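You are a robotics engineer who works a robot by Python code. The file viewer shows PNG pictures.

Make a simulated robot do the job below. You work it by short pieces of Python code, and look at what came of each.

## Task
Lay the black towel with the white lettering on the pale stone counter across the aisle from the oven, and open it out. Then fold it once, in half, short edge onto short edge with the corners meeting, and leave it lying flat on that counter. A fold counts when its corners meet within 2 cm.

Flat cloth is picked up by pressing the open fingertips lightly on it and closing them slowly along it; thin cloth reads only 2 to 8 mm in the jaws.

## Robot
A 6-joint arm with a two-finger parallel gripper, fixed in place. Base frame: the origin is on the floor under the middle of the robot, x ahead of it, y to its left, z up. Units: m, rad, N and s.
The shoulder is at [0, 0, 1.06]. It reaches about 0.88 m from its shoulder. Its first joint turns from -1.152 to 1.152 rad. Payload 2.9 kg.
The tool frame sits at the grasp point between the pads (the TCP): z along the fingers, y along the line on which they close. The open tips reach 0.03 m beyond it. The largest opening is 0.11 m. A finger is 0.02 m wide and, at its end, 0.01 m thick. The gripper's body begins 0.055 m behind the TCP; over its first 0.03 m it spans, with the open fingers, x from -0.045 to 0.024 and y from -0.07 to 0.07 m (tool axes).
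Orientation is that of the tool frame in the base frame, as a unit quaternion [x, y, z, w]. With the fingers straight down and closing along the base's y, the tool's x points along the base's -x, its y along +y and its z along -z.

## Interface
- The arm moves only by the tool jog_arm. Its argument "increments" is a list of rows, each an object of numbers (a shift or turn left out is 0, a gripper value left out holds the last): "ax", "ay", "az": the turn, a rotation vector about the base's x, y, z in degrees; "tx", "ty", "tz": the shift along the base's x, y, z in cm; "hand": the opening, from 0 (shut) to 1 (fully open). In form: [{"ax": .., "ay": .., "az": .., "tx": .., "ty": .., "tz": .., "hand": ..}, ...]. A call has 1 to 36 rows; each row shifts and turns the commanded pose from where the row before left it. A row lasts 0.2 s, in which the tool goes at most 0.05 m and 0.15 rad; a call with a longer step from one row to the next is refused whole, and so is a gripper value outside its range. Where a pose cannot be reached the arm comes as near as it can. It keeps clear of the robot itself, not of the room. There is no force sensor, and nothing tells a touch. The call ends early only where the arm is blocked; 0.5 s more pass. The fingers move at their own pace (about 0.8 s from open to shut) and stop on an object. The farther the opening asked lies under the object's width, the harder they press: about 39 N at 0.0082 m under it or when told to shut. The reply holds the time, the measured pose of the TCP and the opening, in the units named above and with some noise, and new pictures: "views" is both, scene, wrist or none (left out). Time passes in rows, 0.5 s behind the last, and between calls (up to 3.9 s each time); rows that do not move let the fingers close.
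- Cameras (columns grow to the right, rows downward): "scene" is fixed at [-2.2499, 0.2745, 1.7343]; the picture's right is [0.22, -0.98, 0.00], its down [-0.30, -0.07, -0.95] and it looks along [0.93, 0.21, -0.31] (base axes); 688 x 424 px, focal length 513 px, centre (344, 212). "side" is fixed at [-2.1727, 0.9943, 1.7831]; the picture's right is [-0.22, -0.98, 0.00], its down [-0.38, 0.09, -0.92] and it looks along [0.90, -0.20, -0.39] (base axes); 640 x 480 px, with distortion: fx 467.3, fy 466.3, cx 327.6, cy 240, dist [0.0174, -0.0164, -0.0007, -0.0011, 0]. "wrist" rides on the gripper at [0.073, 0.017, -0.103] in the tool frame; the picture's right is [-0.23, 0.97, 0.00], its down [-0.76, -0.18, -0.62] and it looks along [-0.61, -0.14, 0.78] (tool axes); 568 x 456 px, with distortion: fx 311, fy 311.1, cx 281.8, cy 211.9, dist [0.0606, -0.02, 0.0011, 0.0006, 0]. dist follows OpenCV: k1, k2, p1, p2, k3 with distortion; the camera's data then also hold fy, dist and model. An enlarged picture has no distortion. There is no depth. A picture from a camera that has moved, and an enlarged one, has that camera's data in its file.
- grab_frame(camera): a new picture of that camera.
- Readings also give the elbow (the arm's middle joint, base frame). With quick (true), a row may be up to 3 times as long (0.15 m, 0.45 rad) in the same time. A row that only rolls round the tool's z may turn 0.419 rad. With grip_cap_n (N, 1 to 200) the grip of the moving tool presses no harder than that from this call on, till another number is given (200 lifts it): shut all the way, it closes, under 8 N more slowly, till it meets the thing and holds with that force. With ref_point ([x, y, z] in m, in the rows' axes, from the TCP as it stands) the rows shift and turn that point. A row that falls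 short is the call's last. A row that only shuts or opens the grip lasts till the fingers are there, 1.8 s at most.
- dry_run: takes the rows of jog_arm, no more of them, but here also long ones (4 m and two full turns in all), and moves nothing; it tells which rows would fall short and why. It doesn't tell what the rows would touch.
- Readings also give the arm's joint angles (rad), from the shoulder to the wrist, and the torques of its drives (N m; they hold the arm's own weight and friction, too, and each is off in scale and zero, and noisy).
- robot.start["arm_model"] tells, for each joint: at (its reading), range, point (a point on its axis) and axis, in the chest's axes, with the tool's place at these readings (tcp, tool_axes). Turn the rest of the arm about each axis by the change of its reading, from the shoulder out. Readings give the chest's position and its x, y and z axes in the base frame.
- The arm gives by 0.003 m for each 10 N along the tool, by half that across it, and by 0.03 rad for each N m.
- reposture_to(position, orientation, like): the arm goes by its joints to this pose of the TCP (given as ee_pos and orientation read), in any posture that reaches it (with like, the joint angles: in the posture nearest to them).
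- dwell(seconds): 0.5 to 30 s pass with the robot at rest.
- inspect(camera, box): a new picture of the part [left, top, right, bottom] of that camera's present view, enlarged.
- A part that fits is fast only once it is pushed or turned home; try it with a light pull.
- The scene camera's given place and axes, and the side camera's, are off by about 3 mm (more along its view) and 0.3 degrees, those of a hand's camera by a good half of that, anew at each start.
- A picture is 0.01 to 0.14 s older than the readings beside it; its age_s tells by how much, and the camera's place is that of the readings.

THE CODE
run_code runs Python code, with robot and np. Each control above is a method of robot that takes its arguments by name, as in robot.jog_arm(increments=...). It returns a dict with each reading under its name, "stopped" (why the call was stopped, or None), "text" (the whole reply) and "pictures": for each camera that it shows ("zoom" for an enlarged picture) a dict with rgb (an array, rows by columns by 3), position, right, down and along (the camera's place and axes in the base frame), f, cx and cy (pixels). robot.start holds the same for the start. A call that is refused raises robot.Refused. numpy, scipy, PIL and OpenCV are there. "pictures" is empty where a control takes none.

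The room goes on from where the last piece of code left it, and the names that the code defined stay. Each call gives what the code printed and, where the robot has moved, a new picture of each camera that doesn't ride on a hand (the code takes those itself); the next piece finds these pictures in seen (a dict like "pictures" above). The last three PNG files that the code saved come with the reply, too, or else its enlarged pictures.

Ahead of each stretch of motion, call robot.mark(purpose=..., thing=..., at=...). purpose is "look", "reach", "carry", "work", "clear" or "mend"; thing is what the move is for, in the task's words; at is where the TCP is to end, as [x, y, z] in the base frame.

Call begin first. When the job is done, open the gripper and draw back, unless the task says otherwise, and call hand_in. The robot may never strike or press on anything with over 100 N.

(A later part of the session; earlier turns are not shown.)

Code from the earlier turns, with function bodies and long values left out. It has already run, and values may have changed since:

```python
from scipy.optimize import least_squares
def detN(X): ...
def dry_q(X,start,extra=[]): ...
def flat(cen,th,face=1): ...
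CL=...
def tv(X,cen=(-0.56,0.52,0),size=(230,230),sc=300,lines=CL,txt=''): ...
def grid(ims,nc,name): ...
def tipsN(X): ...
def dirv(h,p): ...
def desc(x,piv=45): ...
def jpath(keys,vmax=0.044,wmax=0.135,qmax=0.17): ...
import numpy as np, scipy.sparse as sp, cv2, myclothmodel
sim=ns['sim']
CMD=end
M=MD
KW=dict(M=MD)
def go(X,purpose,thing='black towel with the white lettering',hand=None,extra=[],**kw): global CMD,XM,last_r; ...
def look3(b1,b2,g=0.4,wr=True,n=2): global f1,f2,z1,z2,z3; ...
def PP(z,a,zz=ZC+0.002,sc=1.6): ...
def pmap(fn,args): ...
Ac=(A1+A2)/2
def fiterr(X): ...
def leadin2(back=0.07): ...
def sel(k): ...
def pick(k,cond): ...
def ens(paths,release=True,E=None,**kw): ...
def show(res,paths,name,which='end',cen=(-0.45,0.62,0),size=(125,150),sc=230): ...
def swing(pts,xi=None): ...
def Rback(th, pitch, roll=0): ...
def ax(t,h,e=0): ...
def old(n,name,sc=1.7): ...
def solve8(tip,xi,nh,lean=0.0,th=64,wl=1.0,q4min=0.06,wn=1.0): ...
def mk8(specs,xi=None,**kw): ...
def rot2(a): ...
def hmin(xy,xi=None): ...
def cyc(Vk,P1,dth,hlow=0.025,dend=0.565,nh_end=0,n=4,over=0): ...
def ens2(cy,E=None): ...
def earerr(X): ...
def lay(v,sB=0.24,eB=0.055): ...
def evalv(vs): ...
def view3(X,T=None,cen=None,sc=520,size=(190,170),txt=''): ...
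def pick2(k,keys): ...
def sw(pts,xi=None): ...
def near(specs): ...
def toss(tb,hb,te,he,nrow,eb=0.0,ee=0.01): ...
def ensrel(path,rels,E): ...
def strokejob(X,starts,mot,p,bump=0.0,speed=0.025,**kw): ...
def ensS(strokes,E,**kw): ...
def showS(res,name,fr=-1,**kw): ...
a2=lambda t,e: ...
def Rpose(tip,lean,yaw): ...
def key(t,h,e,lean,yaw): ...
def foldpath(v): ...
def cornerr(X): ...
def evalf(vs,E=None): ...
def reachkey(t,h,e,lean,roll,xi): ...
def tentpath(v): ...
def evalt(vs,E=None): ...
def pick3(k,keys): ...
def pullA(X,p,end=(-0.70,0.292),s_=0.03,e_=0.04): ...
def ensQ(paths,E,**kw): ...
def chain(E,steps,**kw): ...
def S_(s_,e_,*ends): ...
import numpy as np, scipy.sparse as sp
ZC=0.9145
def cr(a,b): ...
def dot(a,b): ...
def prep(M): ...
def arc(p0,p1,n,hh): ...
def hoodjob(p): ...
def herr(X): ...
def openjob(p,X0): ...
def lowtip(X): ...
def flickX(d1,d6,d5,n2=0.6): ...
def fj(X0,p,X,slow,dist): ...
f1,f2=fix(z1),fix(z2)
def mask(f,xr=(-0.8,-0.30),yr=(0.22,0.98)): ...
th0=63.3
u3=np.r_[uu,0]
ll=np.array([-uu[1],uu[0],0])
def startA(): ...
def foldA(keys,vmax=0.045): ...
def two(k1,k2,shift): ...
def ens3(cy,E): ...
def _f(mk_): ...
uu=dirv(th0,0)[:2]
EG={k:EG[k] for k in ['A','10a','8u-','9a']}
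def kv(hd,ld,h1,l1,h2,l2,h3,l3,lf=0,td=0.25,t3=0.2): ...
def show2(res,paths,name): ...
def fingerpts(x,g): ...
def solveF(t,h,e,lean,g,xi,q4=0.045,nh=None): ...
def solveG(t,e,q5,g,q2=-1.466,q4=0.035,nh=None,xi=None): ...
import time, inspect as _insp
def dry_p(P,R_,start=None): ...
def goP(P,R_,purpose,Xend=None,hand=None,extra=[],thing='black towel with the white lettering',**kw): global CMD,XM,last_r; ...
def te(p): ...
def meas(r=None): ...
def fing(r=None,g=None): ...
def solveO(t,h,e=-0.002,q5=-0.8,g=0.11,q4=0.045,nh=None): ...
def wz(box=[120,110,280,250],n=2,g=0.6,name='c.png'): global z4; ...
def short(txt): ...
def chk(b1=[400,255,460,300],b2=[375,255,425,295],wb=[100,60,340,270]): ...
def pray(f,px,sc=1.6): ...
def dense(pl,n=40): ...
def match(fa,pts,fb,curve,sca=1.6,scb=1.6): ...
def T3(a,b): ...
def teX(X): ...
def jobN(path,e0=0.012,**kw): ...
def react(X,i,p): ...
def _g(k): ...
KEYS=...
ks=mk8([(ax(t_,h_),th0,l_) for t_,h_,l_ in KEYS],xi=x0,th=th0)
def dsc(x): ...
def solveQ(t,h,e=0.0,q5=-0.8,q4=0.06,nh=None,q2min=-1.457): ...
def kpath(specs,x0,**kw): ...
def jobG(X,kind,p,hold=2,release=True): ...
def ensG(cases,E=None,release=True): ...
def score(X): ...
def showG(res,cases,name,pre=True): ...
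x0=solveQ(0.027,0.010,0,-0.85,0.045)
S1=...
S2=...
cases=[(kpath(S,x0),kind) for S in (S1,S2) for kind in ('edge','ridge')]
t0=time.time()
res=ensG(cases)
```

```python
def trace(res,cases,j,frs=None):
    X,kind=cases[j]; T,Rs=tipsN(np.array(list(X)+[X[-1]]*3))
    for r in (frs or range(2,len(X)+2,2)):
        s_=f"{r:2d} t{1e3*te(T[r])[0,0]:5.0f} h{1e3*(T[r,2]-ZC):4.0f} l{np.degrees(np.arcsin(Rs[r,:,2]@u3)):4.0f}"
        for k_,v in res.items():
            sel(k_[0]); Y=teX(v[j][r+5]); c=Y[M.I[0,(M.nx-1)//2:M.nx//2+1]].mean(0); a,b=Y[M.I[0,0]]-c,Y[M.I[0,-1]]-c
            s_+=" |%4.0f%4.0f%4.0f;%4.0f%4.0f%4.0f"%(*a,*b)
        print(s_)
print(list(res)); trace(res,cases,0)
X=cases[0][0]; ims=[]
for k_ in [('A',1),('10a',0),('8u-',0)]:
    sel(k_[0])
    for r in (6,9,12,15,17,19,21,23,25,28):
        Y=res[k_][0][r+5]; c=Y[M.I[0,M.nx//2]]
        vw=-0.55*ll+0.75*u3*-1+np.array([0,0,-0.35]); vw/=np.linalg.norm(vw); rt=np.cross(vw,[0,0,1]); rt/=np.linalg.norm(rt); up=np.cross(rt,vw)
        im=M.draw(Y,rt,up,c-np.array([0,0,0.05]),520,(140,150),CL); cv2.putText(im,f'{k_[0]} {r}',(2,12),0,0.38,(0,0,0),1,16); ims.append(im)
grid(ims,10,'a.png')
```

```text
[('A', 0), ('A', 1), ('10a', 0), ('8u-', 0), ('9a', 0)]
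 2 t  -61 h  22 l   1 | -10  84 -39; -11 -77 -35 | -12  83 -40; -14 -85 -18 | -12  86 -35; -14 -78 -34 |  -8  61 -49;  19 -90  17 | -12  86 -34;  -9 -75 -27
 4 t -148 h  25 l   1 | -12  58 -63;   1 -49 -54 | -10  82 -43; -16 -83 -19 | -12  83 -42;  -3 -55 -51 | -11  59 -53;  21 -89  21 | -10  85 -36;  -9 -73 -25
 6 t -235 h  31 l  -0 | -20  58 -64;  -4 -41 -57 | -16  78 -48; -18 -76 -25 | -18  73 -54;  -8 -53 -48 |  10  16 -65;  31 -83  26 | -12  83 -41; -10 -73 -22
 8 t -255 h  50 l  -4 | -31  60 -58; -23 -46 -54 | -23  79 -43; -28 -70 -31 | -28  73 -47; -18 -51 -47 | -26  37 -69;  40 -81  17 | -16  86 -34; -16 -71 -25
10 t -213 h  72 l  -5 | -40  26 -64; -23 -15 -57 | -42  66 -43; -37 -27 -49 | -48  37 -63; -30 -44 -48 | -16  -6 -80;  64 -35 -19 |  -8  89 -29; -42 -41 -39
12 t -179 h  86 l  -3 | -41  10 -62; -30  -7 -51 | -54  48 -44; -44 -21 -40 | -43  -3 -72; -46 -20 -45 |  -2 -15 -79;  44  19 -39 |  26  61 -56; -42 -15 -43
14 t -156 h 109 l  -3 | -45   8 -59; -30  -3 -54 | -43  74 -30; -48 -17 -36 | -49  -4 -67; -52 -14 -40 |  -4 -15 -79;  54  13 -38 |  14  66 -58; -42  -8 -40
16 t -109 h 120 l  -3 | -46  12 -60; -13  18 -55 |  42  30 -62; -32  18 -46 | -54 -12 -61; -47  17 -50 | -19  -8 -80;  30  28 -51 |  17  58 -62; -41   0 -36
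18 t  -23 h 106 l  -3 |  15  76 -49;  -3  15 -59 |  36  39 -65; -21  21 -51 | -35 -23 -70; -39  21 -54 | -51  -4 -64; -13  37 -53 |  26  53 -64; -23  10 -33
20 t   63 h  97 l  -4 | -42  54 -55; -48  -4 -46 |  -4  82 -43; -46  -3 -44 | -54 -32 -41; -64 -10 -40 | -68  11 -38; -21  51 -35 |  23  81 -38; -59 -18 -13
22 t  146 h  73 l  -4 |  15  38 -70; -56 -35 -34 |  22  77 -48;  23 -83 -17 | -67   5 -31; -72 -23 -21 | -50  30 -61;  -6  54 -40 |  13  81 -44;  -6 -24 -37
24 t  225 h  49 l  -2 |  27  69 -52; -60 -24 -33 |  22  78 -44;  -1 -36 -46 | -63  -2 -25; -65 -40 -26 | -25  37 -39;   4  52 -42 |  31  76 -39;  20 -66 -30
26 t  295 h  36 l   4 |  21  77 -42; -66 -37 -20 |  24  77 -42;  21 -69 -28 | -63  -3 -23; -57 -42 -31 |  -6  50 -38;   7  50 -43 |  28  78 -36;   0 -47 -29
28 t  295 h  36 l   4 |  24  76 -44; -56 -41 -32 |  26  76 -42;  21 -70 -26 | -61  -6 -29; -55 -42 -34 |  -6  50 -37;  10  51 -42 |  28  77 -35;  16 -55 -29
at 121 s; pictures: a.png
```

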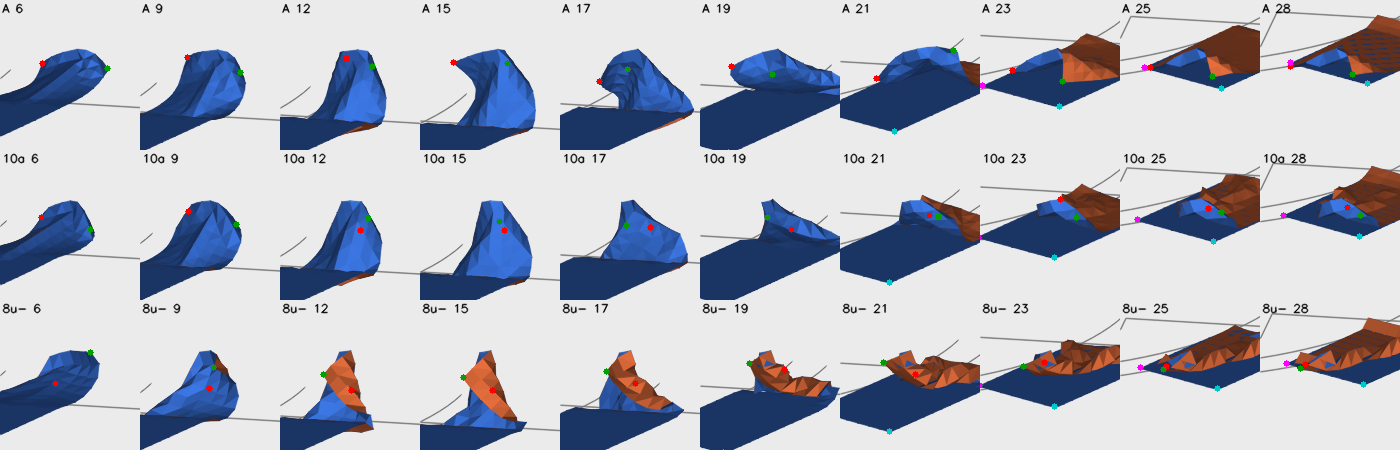

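```python
Xd=np.array([solveO(t_,h_,e=e_,q5=q5,q4=q4) for t_,h_,e_,q5,q4 in [(0.014,0.033,0.002,-0.96,0.055),(-0.002,0.020,0.003,-0.94,0.05),(-0.007,0.007,0.004,-0.92,0.047),(-0.006,0.0,0.004,-0.92,0.045),(-0.003,-0.002,0.004,-0.92,0.044),(0.0,-0.002,0.004,-0.92,0.044),(0.0025,-0.002,0.004,-0.92,0.044)]])
t_=dry_q(Xd,CMD); print(t_)
if t_.startswith('every'):
    r=go(Xd,'mend'); chk([410,262,455,296],[385,262,420,290],[110,110,290,270])
```

```text
every row is in reach
t: 122.8
ee_pos: [-0.5927, 0.3781, 0.9513]
orientation: [0.236, 0.963, 0.077, -0.103]
opening: 0.1099
joint angles: [0.471, -1.463, 0.0, 0.051, -0.904, -1.443, -0.904]
joint torques: [2.04, 16.2, 0.22, 5.29, 0.02, 0.57, -0.05]
elbow: [-0.3225, 0.1656, 1.1293]
joints allow a turn about the tool's z of: [3.84, -2.094]
chest position: [-0.0004, -0.0001, 1.0611]
chest axes: [[1.0, 0.0, 0.0], [0.0, 1.0, 0.0001], [0.0, -0.0001, 1.0]]
stopped: None  want [-0.5924  0.3769  0.9501] [ 0.467 -1.461  0.044 -0.92  -1.434 -0.916]
[[  3.3  11.9   0.2]
 [  3.4  -5.6   4.4]
 [ -3.6  11.7  -0.5]
 [112.6  14.8  11.2]
 [112.7  -2.7  15.4]]
meas-cmd [-0.3  1.2  1.2] [-0.0049  0.0031 -0.001 ]
at 123 s; pictures: scene, side, a.png, b.png, c.png
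```

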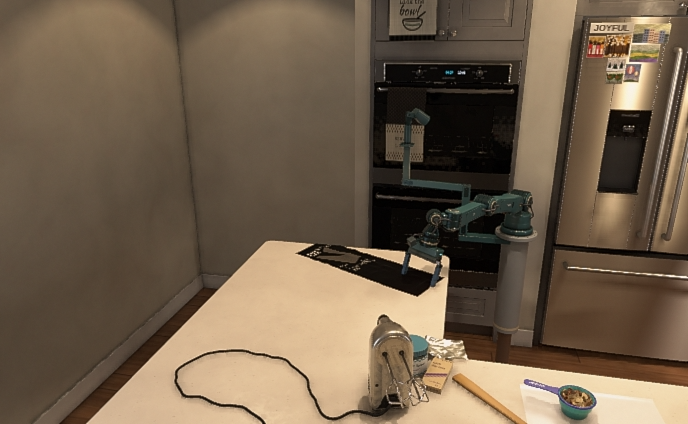

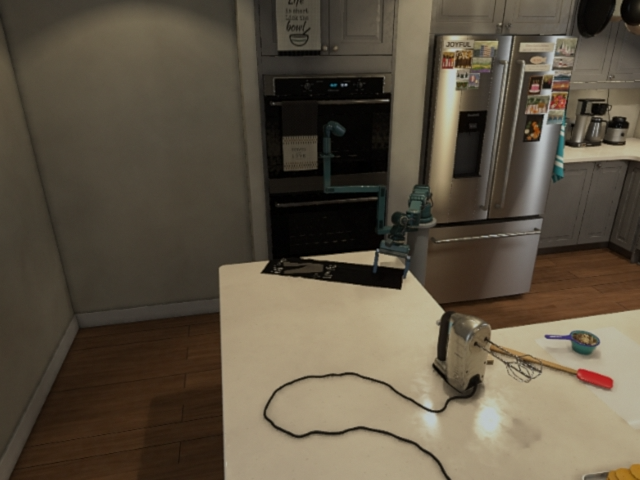

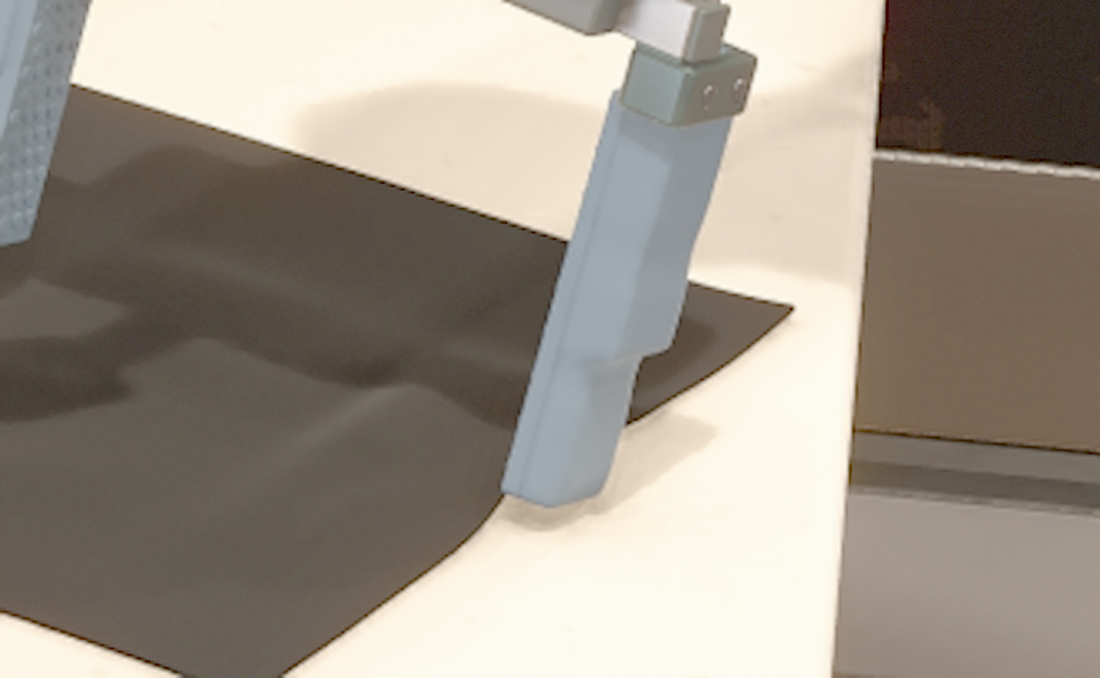

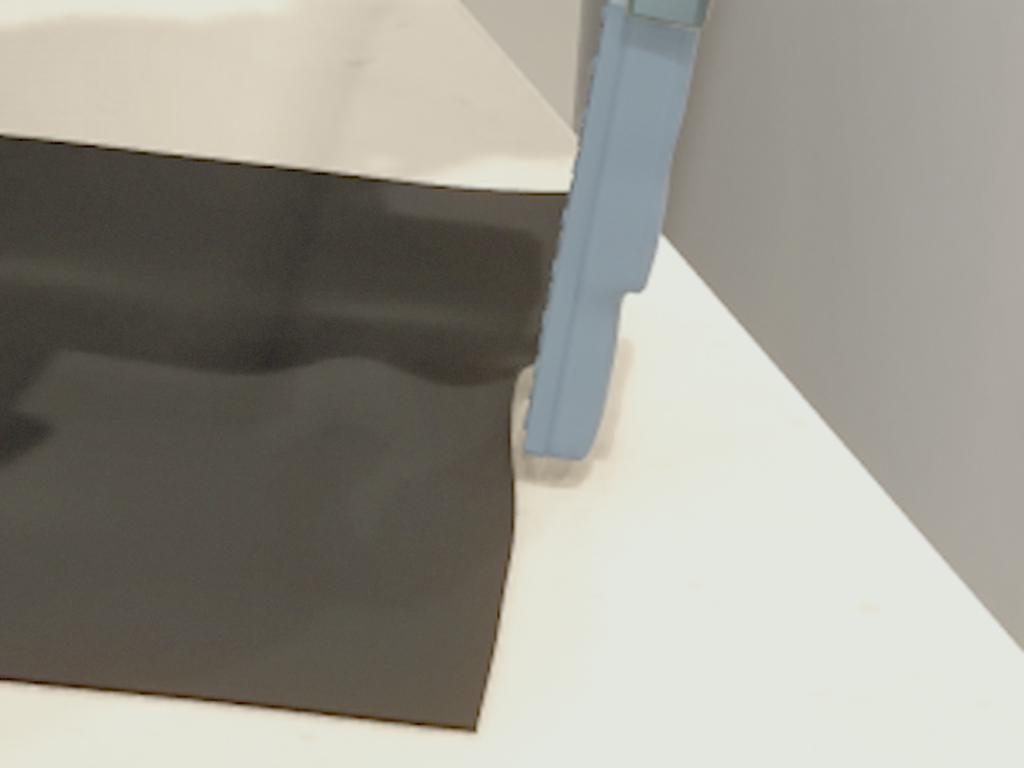

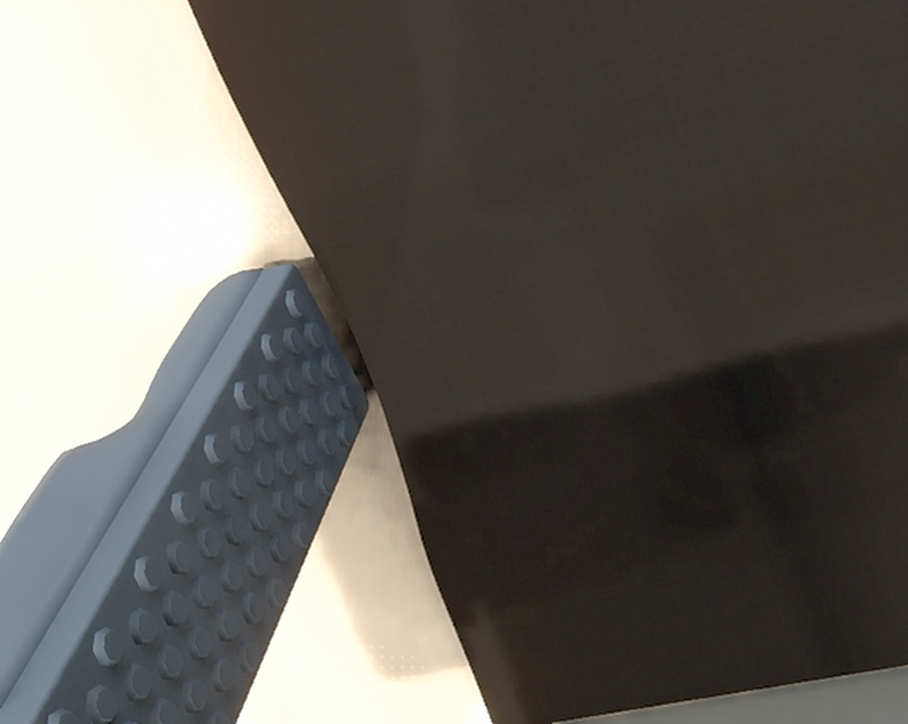

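```python
print('bump',T3((405,382),(355,357)),'valley2',T3((372,385),(262,373)))
print(match(f1,[(510,428),(490,424),(470,412),(450,398),(430,388),(410,383),(390,385),(370,386),(340,381),(300,371),(260,356)],f2,[(528,372),(505,381),(475,385),(440,380),(400,367),(355,357),(320,362),(290,370),(255,373),(200,369),(130,359),(70,350)]))
print(match(z4,[(410,442),(450,428),(500,415),(560,405),(620,398),(680,380),(740,358),(800,352),(860,340),(900,326)],f2,[(528,372),(505,381),(475,385),(440,380),(400,367),(355,357),(320,362),(290,370),(255,373),(200,369),(130,359),(70,350)]))
```

```text
bump (array([29.7,  7.3, 11.8]), 0.0002) valley2 (array([45.9, 23.8, -0.8]), 0.0007)
[[ 16.   20.9   2.1   0.  446.4 381.5]
 [  5.6  -5.1  16.4   0.  501.6 381.9]
 [ 56.4  78.6 -30.    0.  227.2 371.8]
 [ 73.  100.5 -40.8   0.  141.3 360.7]
 [ 81.  107.1 -43.9   0.   97.9 354.1]
 [ 81.5 100.3 -40.3   0.   91.2 353. ]
 [ 35.1  11.5   8.1   0.  323.4 361.1]
 [ 62.6  52.7 -16.6   0.  175.  365.7]
 [ 59.5  36.4  -8.3   0.  184.6 367. ]
 [ 35.1 -19.7  22.9   0.  306.4 365.8]
 [ 22.2 -55.3  43.4   0.  371.6 358.9]]
[[  5.8  18.4   5.    0.1 510.  379.5]
 [ 10.2  18.5   3.4   0.  482.3 384.8]
 [ 16.2  18.5   3.4   0.  444.5 381.1]
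 [ 23.6  18.5   5.1   0.1 398.1 366.3]
 [ 30.5  19.3   5.5   0.  356.2 357. ]
 [ 37.3  19.8   3.3   0.1 313.9 363.7]
 [ 44.4  19.9   0.7   0.1 269.2 372.6]
 [ 51.1  21.5  -0.7   0.  227.2 371.8]
 [ 58.3  21.9  -1.    0.  183.7 366.9]
 [ 63.2  21.3  -0.4   0.  152.8 362.5]]
at 123 s; pictures: none, as the robot has not moved
```

```python
Xd=np.array([solveO(t_,h_,e=0.004,q5=-0.92,q4=0.046) for t_,h_ in [(0.0024,0.002),(0.0026,0.0058)]])
t_=dry_q(Xd,CMD); print(t_)
if t_.startswith('every'):
    r=go(Xd,'reach'); chk([410,262,455,296],[385,262,420,290],[110,110,290,270])
```

```text
every row is in reach
t: 123.5
ee_pos: [-0.5922, 0.3791, 0.9593]
orientation: [0.236, 0.963, 0.075, -0.106]
opening: 0.1099
joint angles: [0.475, -1.449, 0.0, 0.044, -0.892, -1.447, -0.895]
joint torques: [0.62, 18.71, 0.23, 5.87, 0.14, 0.28, 0.05]
elbow: [-0.3221, 0.1627, 1.1317]
joints allow a turn about the tool's z of: [3.84, -2.094]
chest position: [-0.0004, 0.0, 1.0611]
chest axes: [[1.0, 0.0, 0.0], [0.0, 1.0, 0.0], [0.0, 0.0, 1.0]]
stopped: None  want [-0.5922  0.3772  0.9575] [ 0.47  -1.451  0.046 -0.92  -1.445 -0.92 ]
[[  4.2  11.7   8.5]
 [  4.3  -5.8  12.8]
 [ -2.7  11.5   7.8]
 [113.6  14.6  18.8]
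 [113.7  -2.9  23.2]]
meas-cmd [-0.   1.9  1.8] [-0.0025  0.0017 -0.0021]
at 124 s; pictures: scene, side, a.png, b.png, c.png
```

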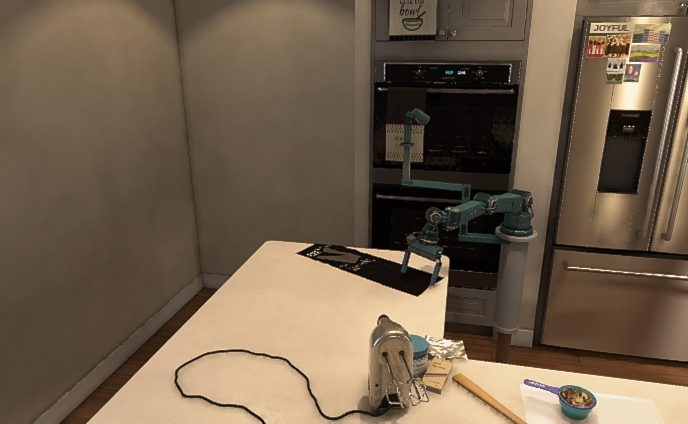

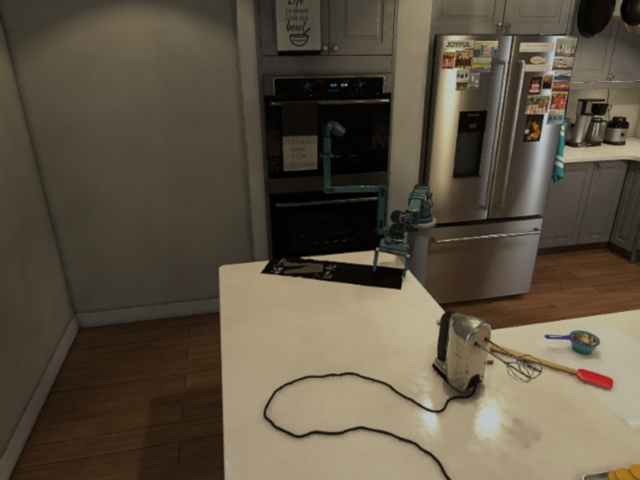

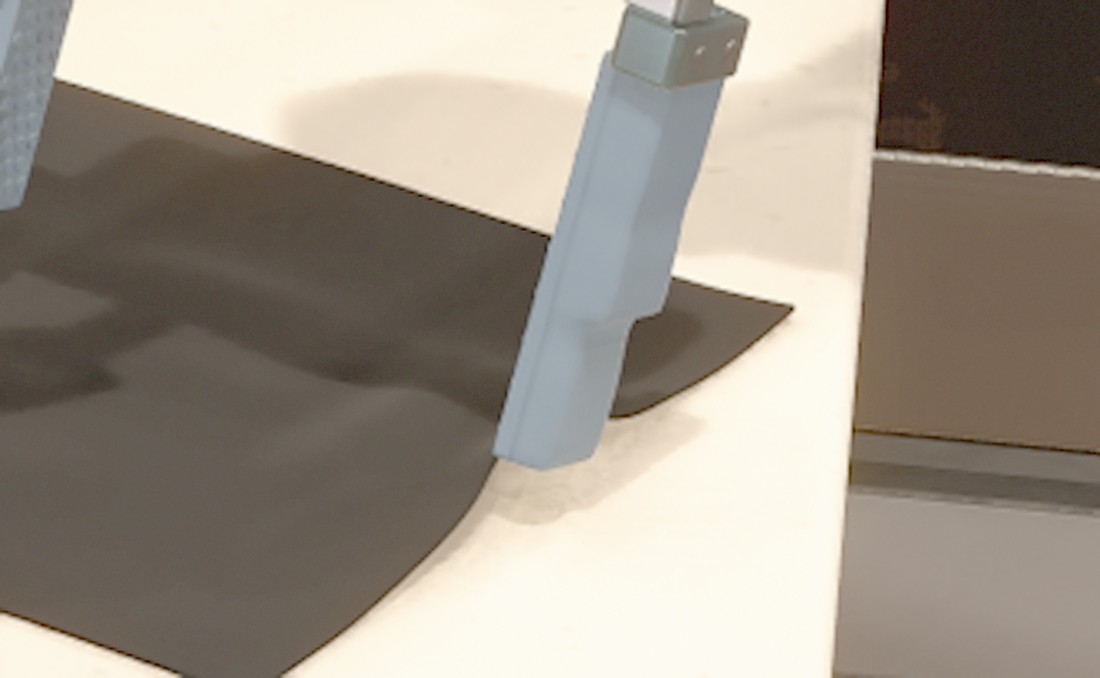

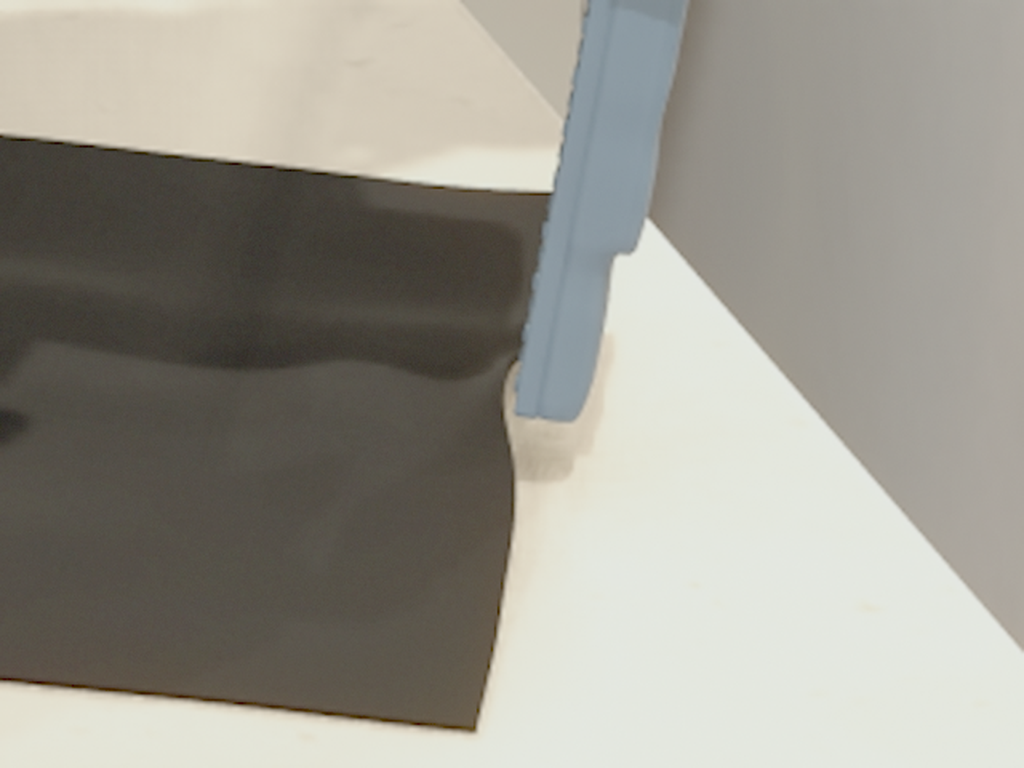

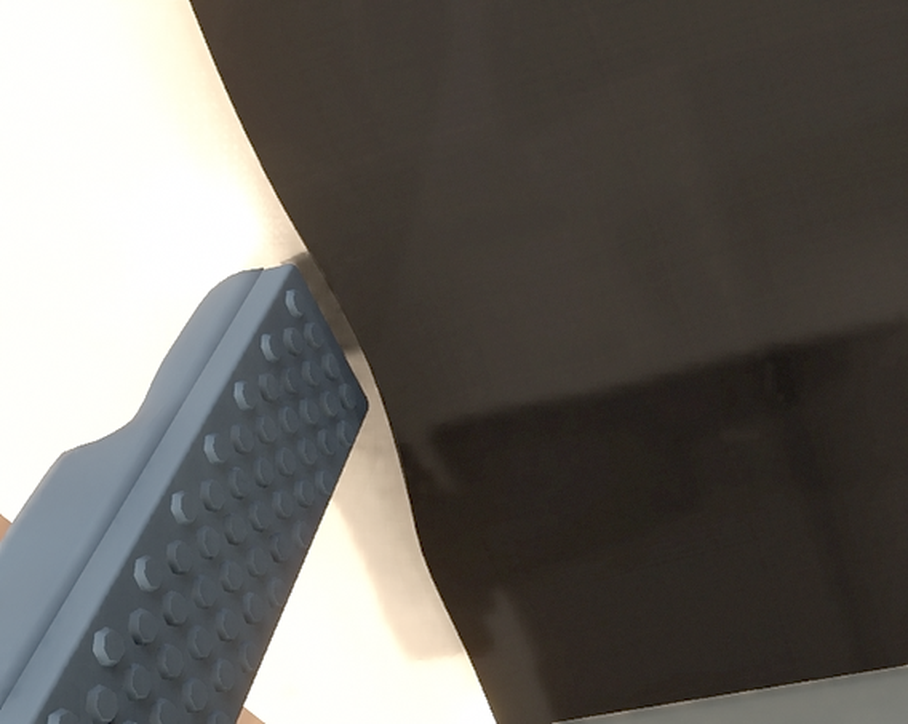

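```python
print(match(z4,[(437,427),(470,420),(500,414),(530,410),(560,403),(620,388),(680,368),(740,349),(800,342),(860,331)],f2,[(515,352),(497,365),(475,376),(445,379),(410,372),(375,362),(345,359),(315,362),(285,367),(250,369),(200,366),(130,356),(70,346)]))
look3([420,272,446,292],[394,268,414,284],wr=False,g=0.35,n=4); wz([150,140,250,230],n=4,g=0.3)
```

```text
[[  9.1  19.8   5.8   0.1 491.2 368.6]
 [ 12.3  20.8   3.4   0.  470.1 377.3]
 [ 15.8  21.3   2.4   0.  448.1 379.2]
 [ 19.4  21.8   2.2   0.  426.3 376.2]
 [ 23.4  21.6   3.1   0.  400.8 369.2]
 [ 31.2  21.2   4.1   0.  352.7 359.1]
 [ 38.6  21.2   2.4   0.  306.4 363.5]
 [ 46.   21.4   0.5   0.  260.1 368.9]
 [ 53.1  22.8  -0.9   0.  216.1 367.5]
 [ 60.6  23.4  -1.2   0.  170.7 362.4]]
at 124 s; pictures: a.png, b.png, c.png
```

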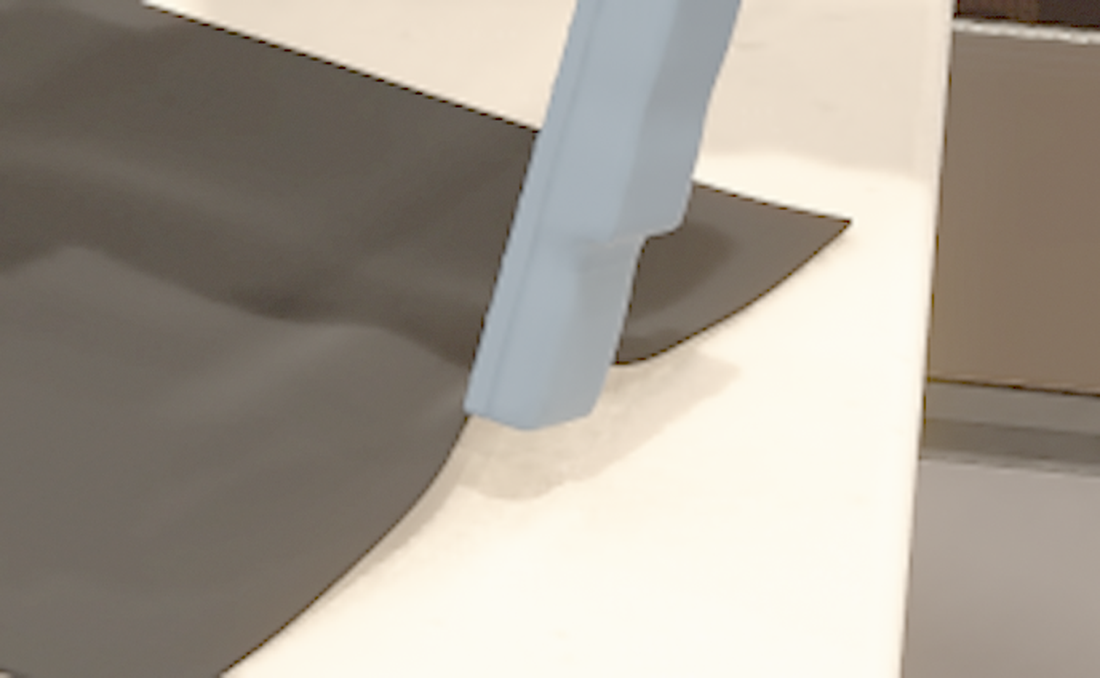

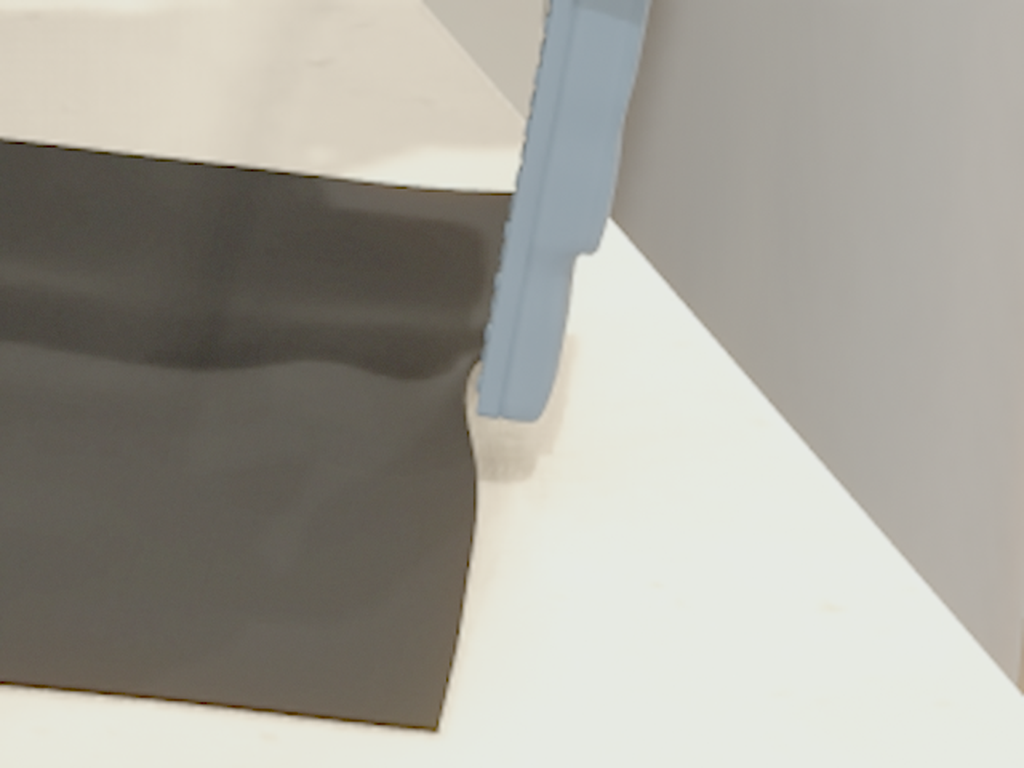

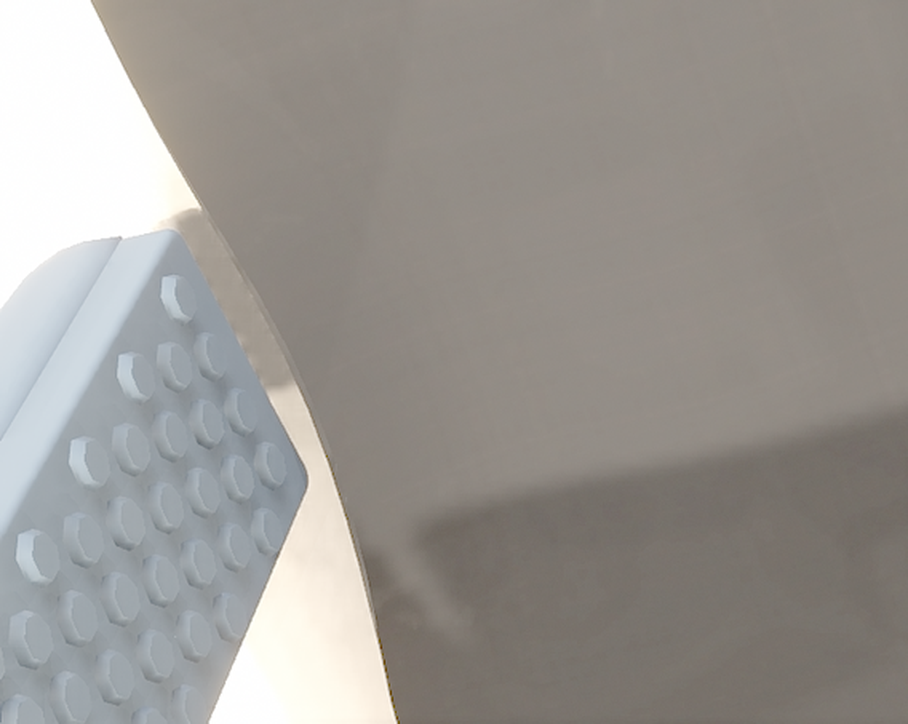

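```python
Xd=np.array([solveO(t_,h_,e=0.004,q5=-0.92,q4=0.047) for t_,h_ in [(0.0042,0.0095),(0.007,0.013)]])
t_=dry_q(Xd,CMD); print(t_)
if t_.startswith('every'):
    r=go(Xd,'reach'); chk([410,262,455,296],[385,262,420,290],[110,110,290,270])
```

```text
every row is in reach
t: 124.3
ee_pos: [-0.5906, 0.3823, 0.9664]
orientation: [0.236, 0.963, 0.076, -0.106]
opening: 0.1099
joint angles: [0.483, -1.428, 0.0, 0.019, -0.855, -1.445, -0.866]
joint torques: [0.45, 18.03, 0.14, 6.21, 0.16, 0.13, 0.07]
elbow: [-0.3176, 0.1663, 1.1386]
joints allow a turn about the tool's z of: [3.84, -2.094]
chest position: [-0.0004, 0.0, 1.0611]
chest axes: [[1.0, 0.0, 0.0], [0.0, 1.0, 0.0], [0.0, 0.0, 1.0]]
stopped: None  want [-0.59    0.3811  0.9645] [ 0.478 -1.441  0.047 -0.92  -1.452 -0.928]
[[  7.9  11.7  15.5]
 [  7.9  -5.8  19.8]
 [  0.9  11.5  14.8]
 [117.2  14.6  26.1]
 [117.3  -2.9  30.4]]
meas-cmd [-0.6  1.2  1.9] [-0.0006 -0.0057 -0.0031]
at 124 s; pictures: scene, side, a.png, b.png, c.png
```

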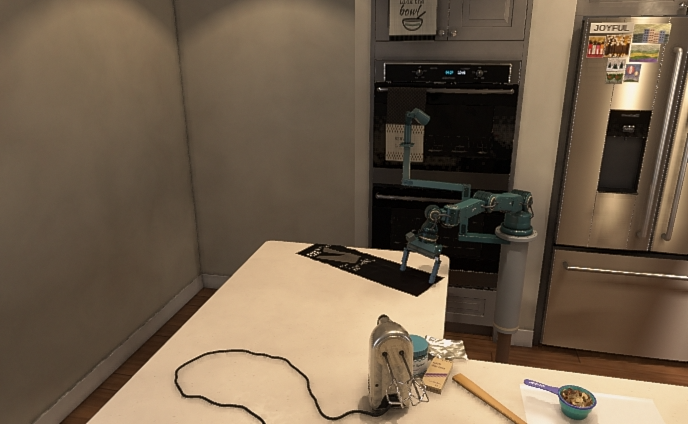

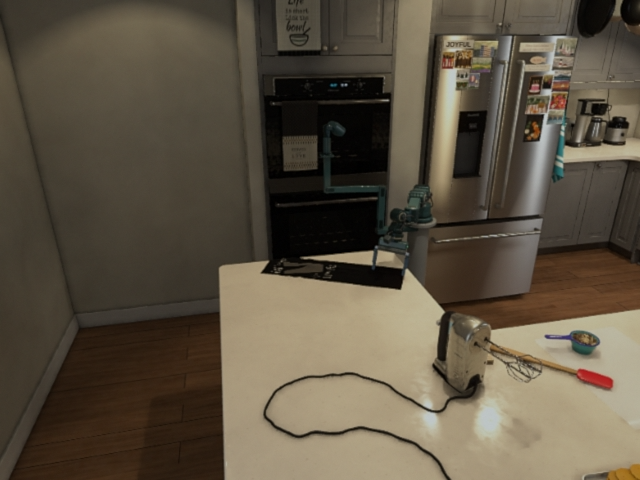

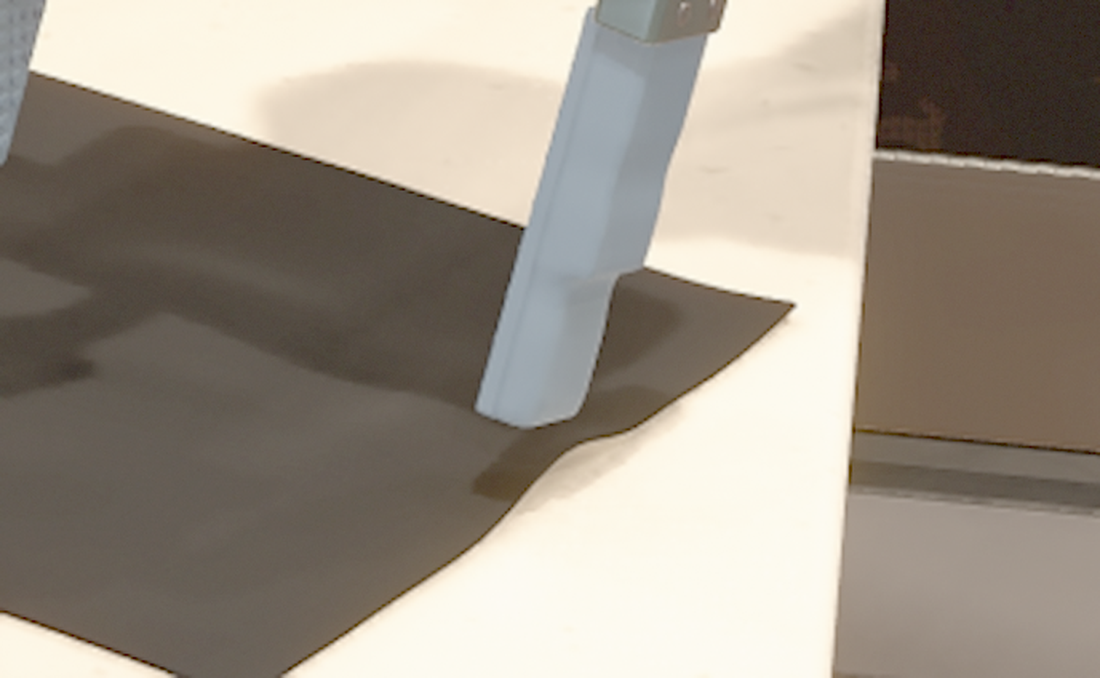

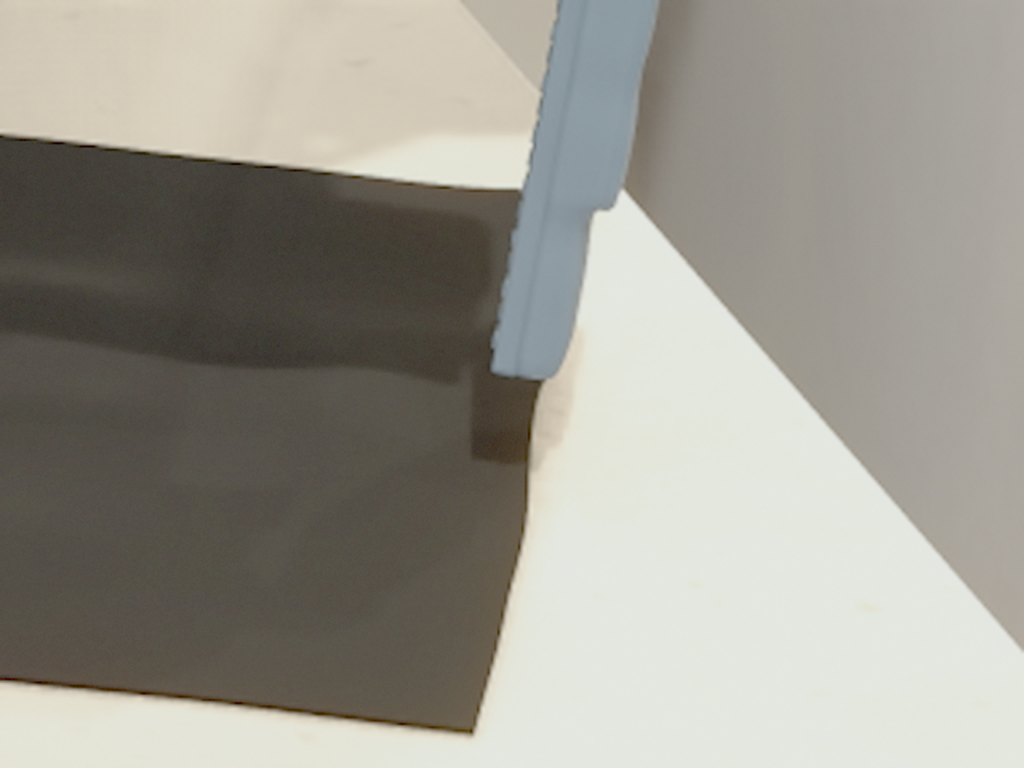

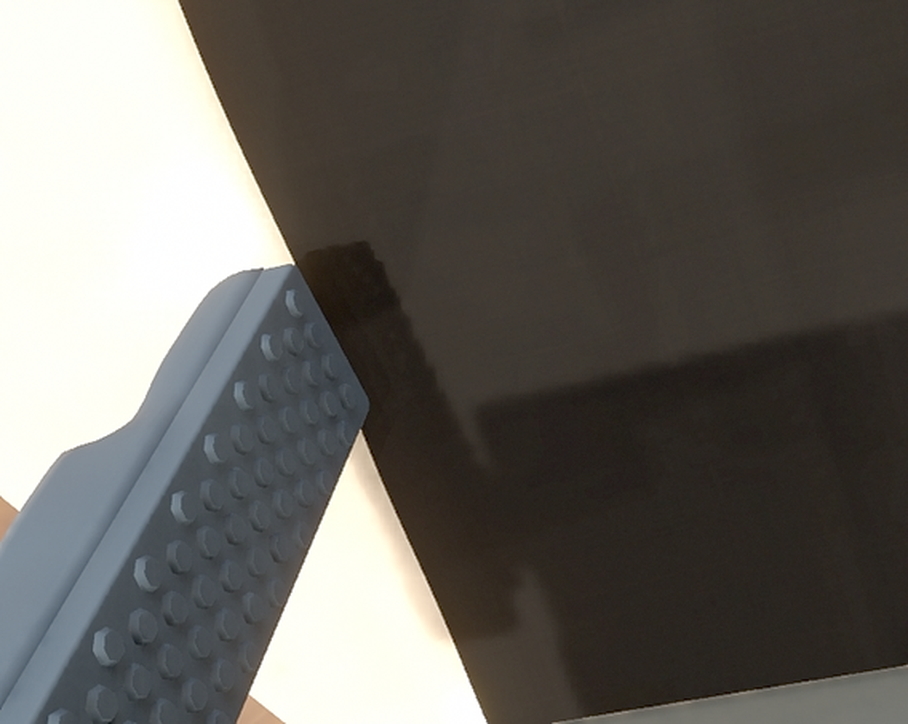

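```python
look3([305,250,345,275],[268,265,312,290],wr=False,g=0.45,n=4)
```

```text
at 124 s; pictures: a.png, b.png
```

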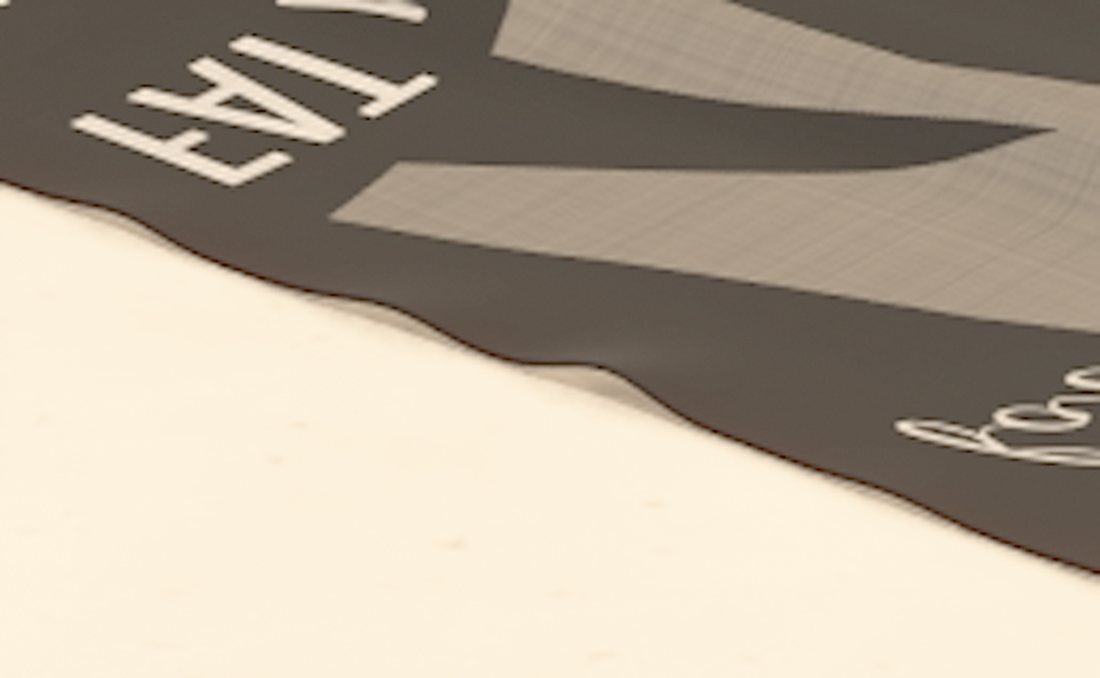

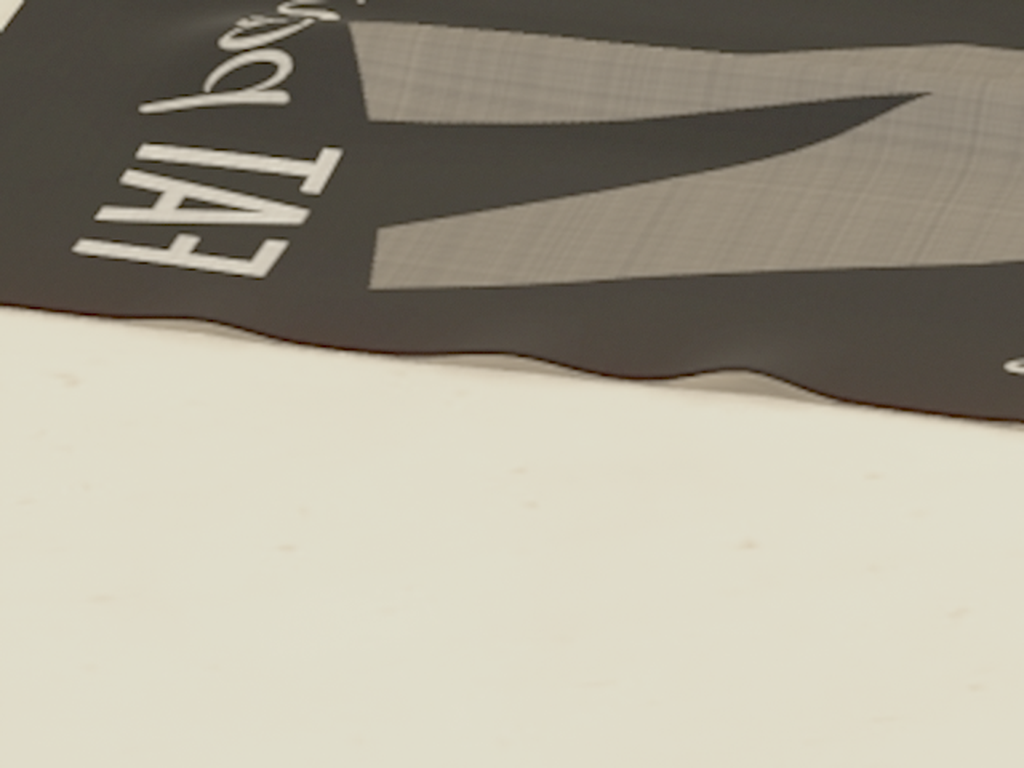

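```python
for a,b in [((112,208),(195,318)),((375,301),(505,353)),((598,365),(742,369)),((515,362),(632,378)),((695,421),(845,401))]: print(T3(a,b))
for a in [(890,492)]: print(1e3*te(PP(f1,a,ZC+0.002)))
```

```text
(array([502.6, -87.7,   3. ]), 0.0005)
(array([444.6, -91.8,   5.3]), 0.0005)
(array([403. , -88.4,   5.6]), 0.0004)
(array([424.9, -82.4,  -2.1]), 0.0002)
(array([385. , -87.3,   1.2]), 0.0005)
[[346.4283 -88.2688   2.    ]]
at 124 s; pictures: none, as the robot has not moved
```

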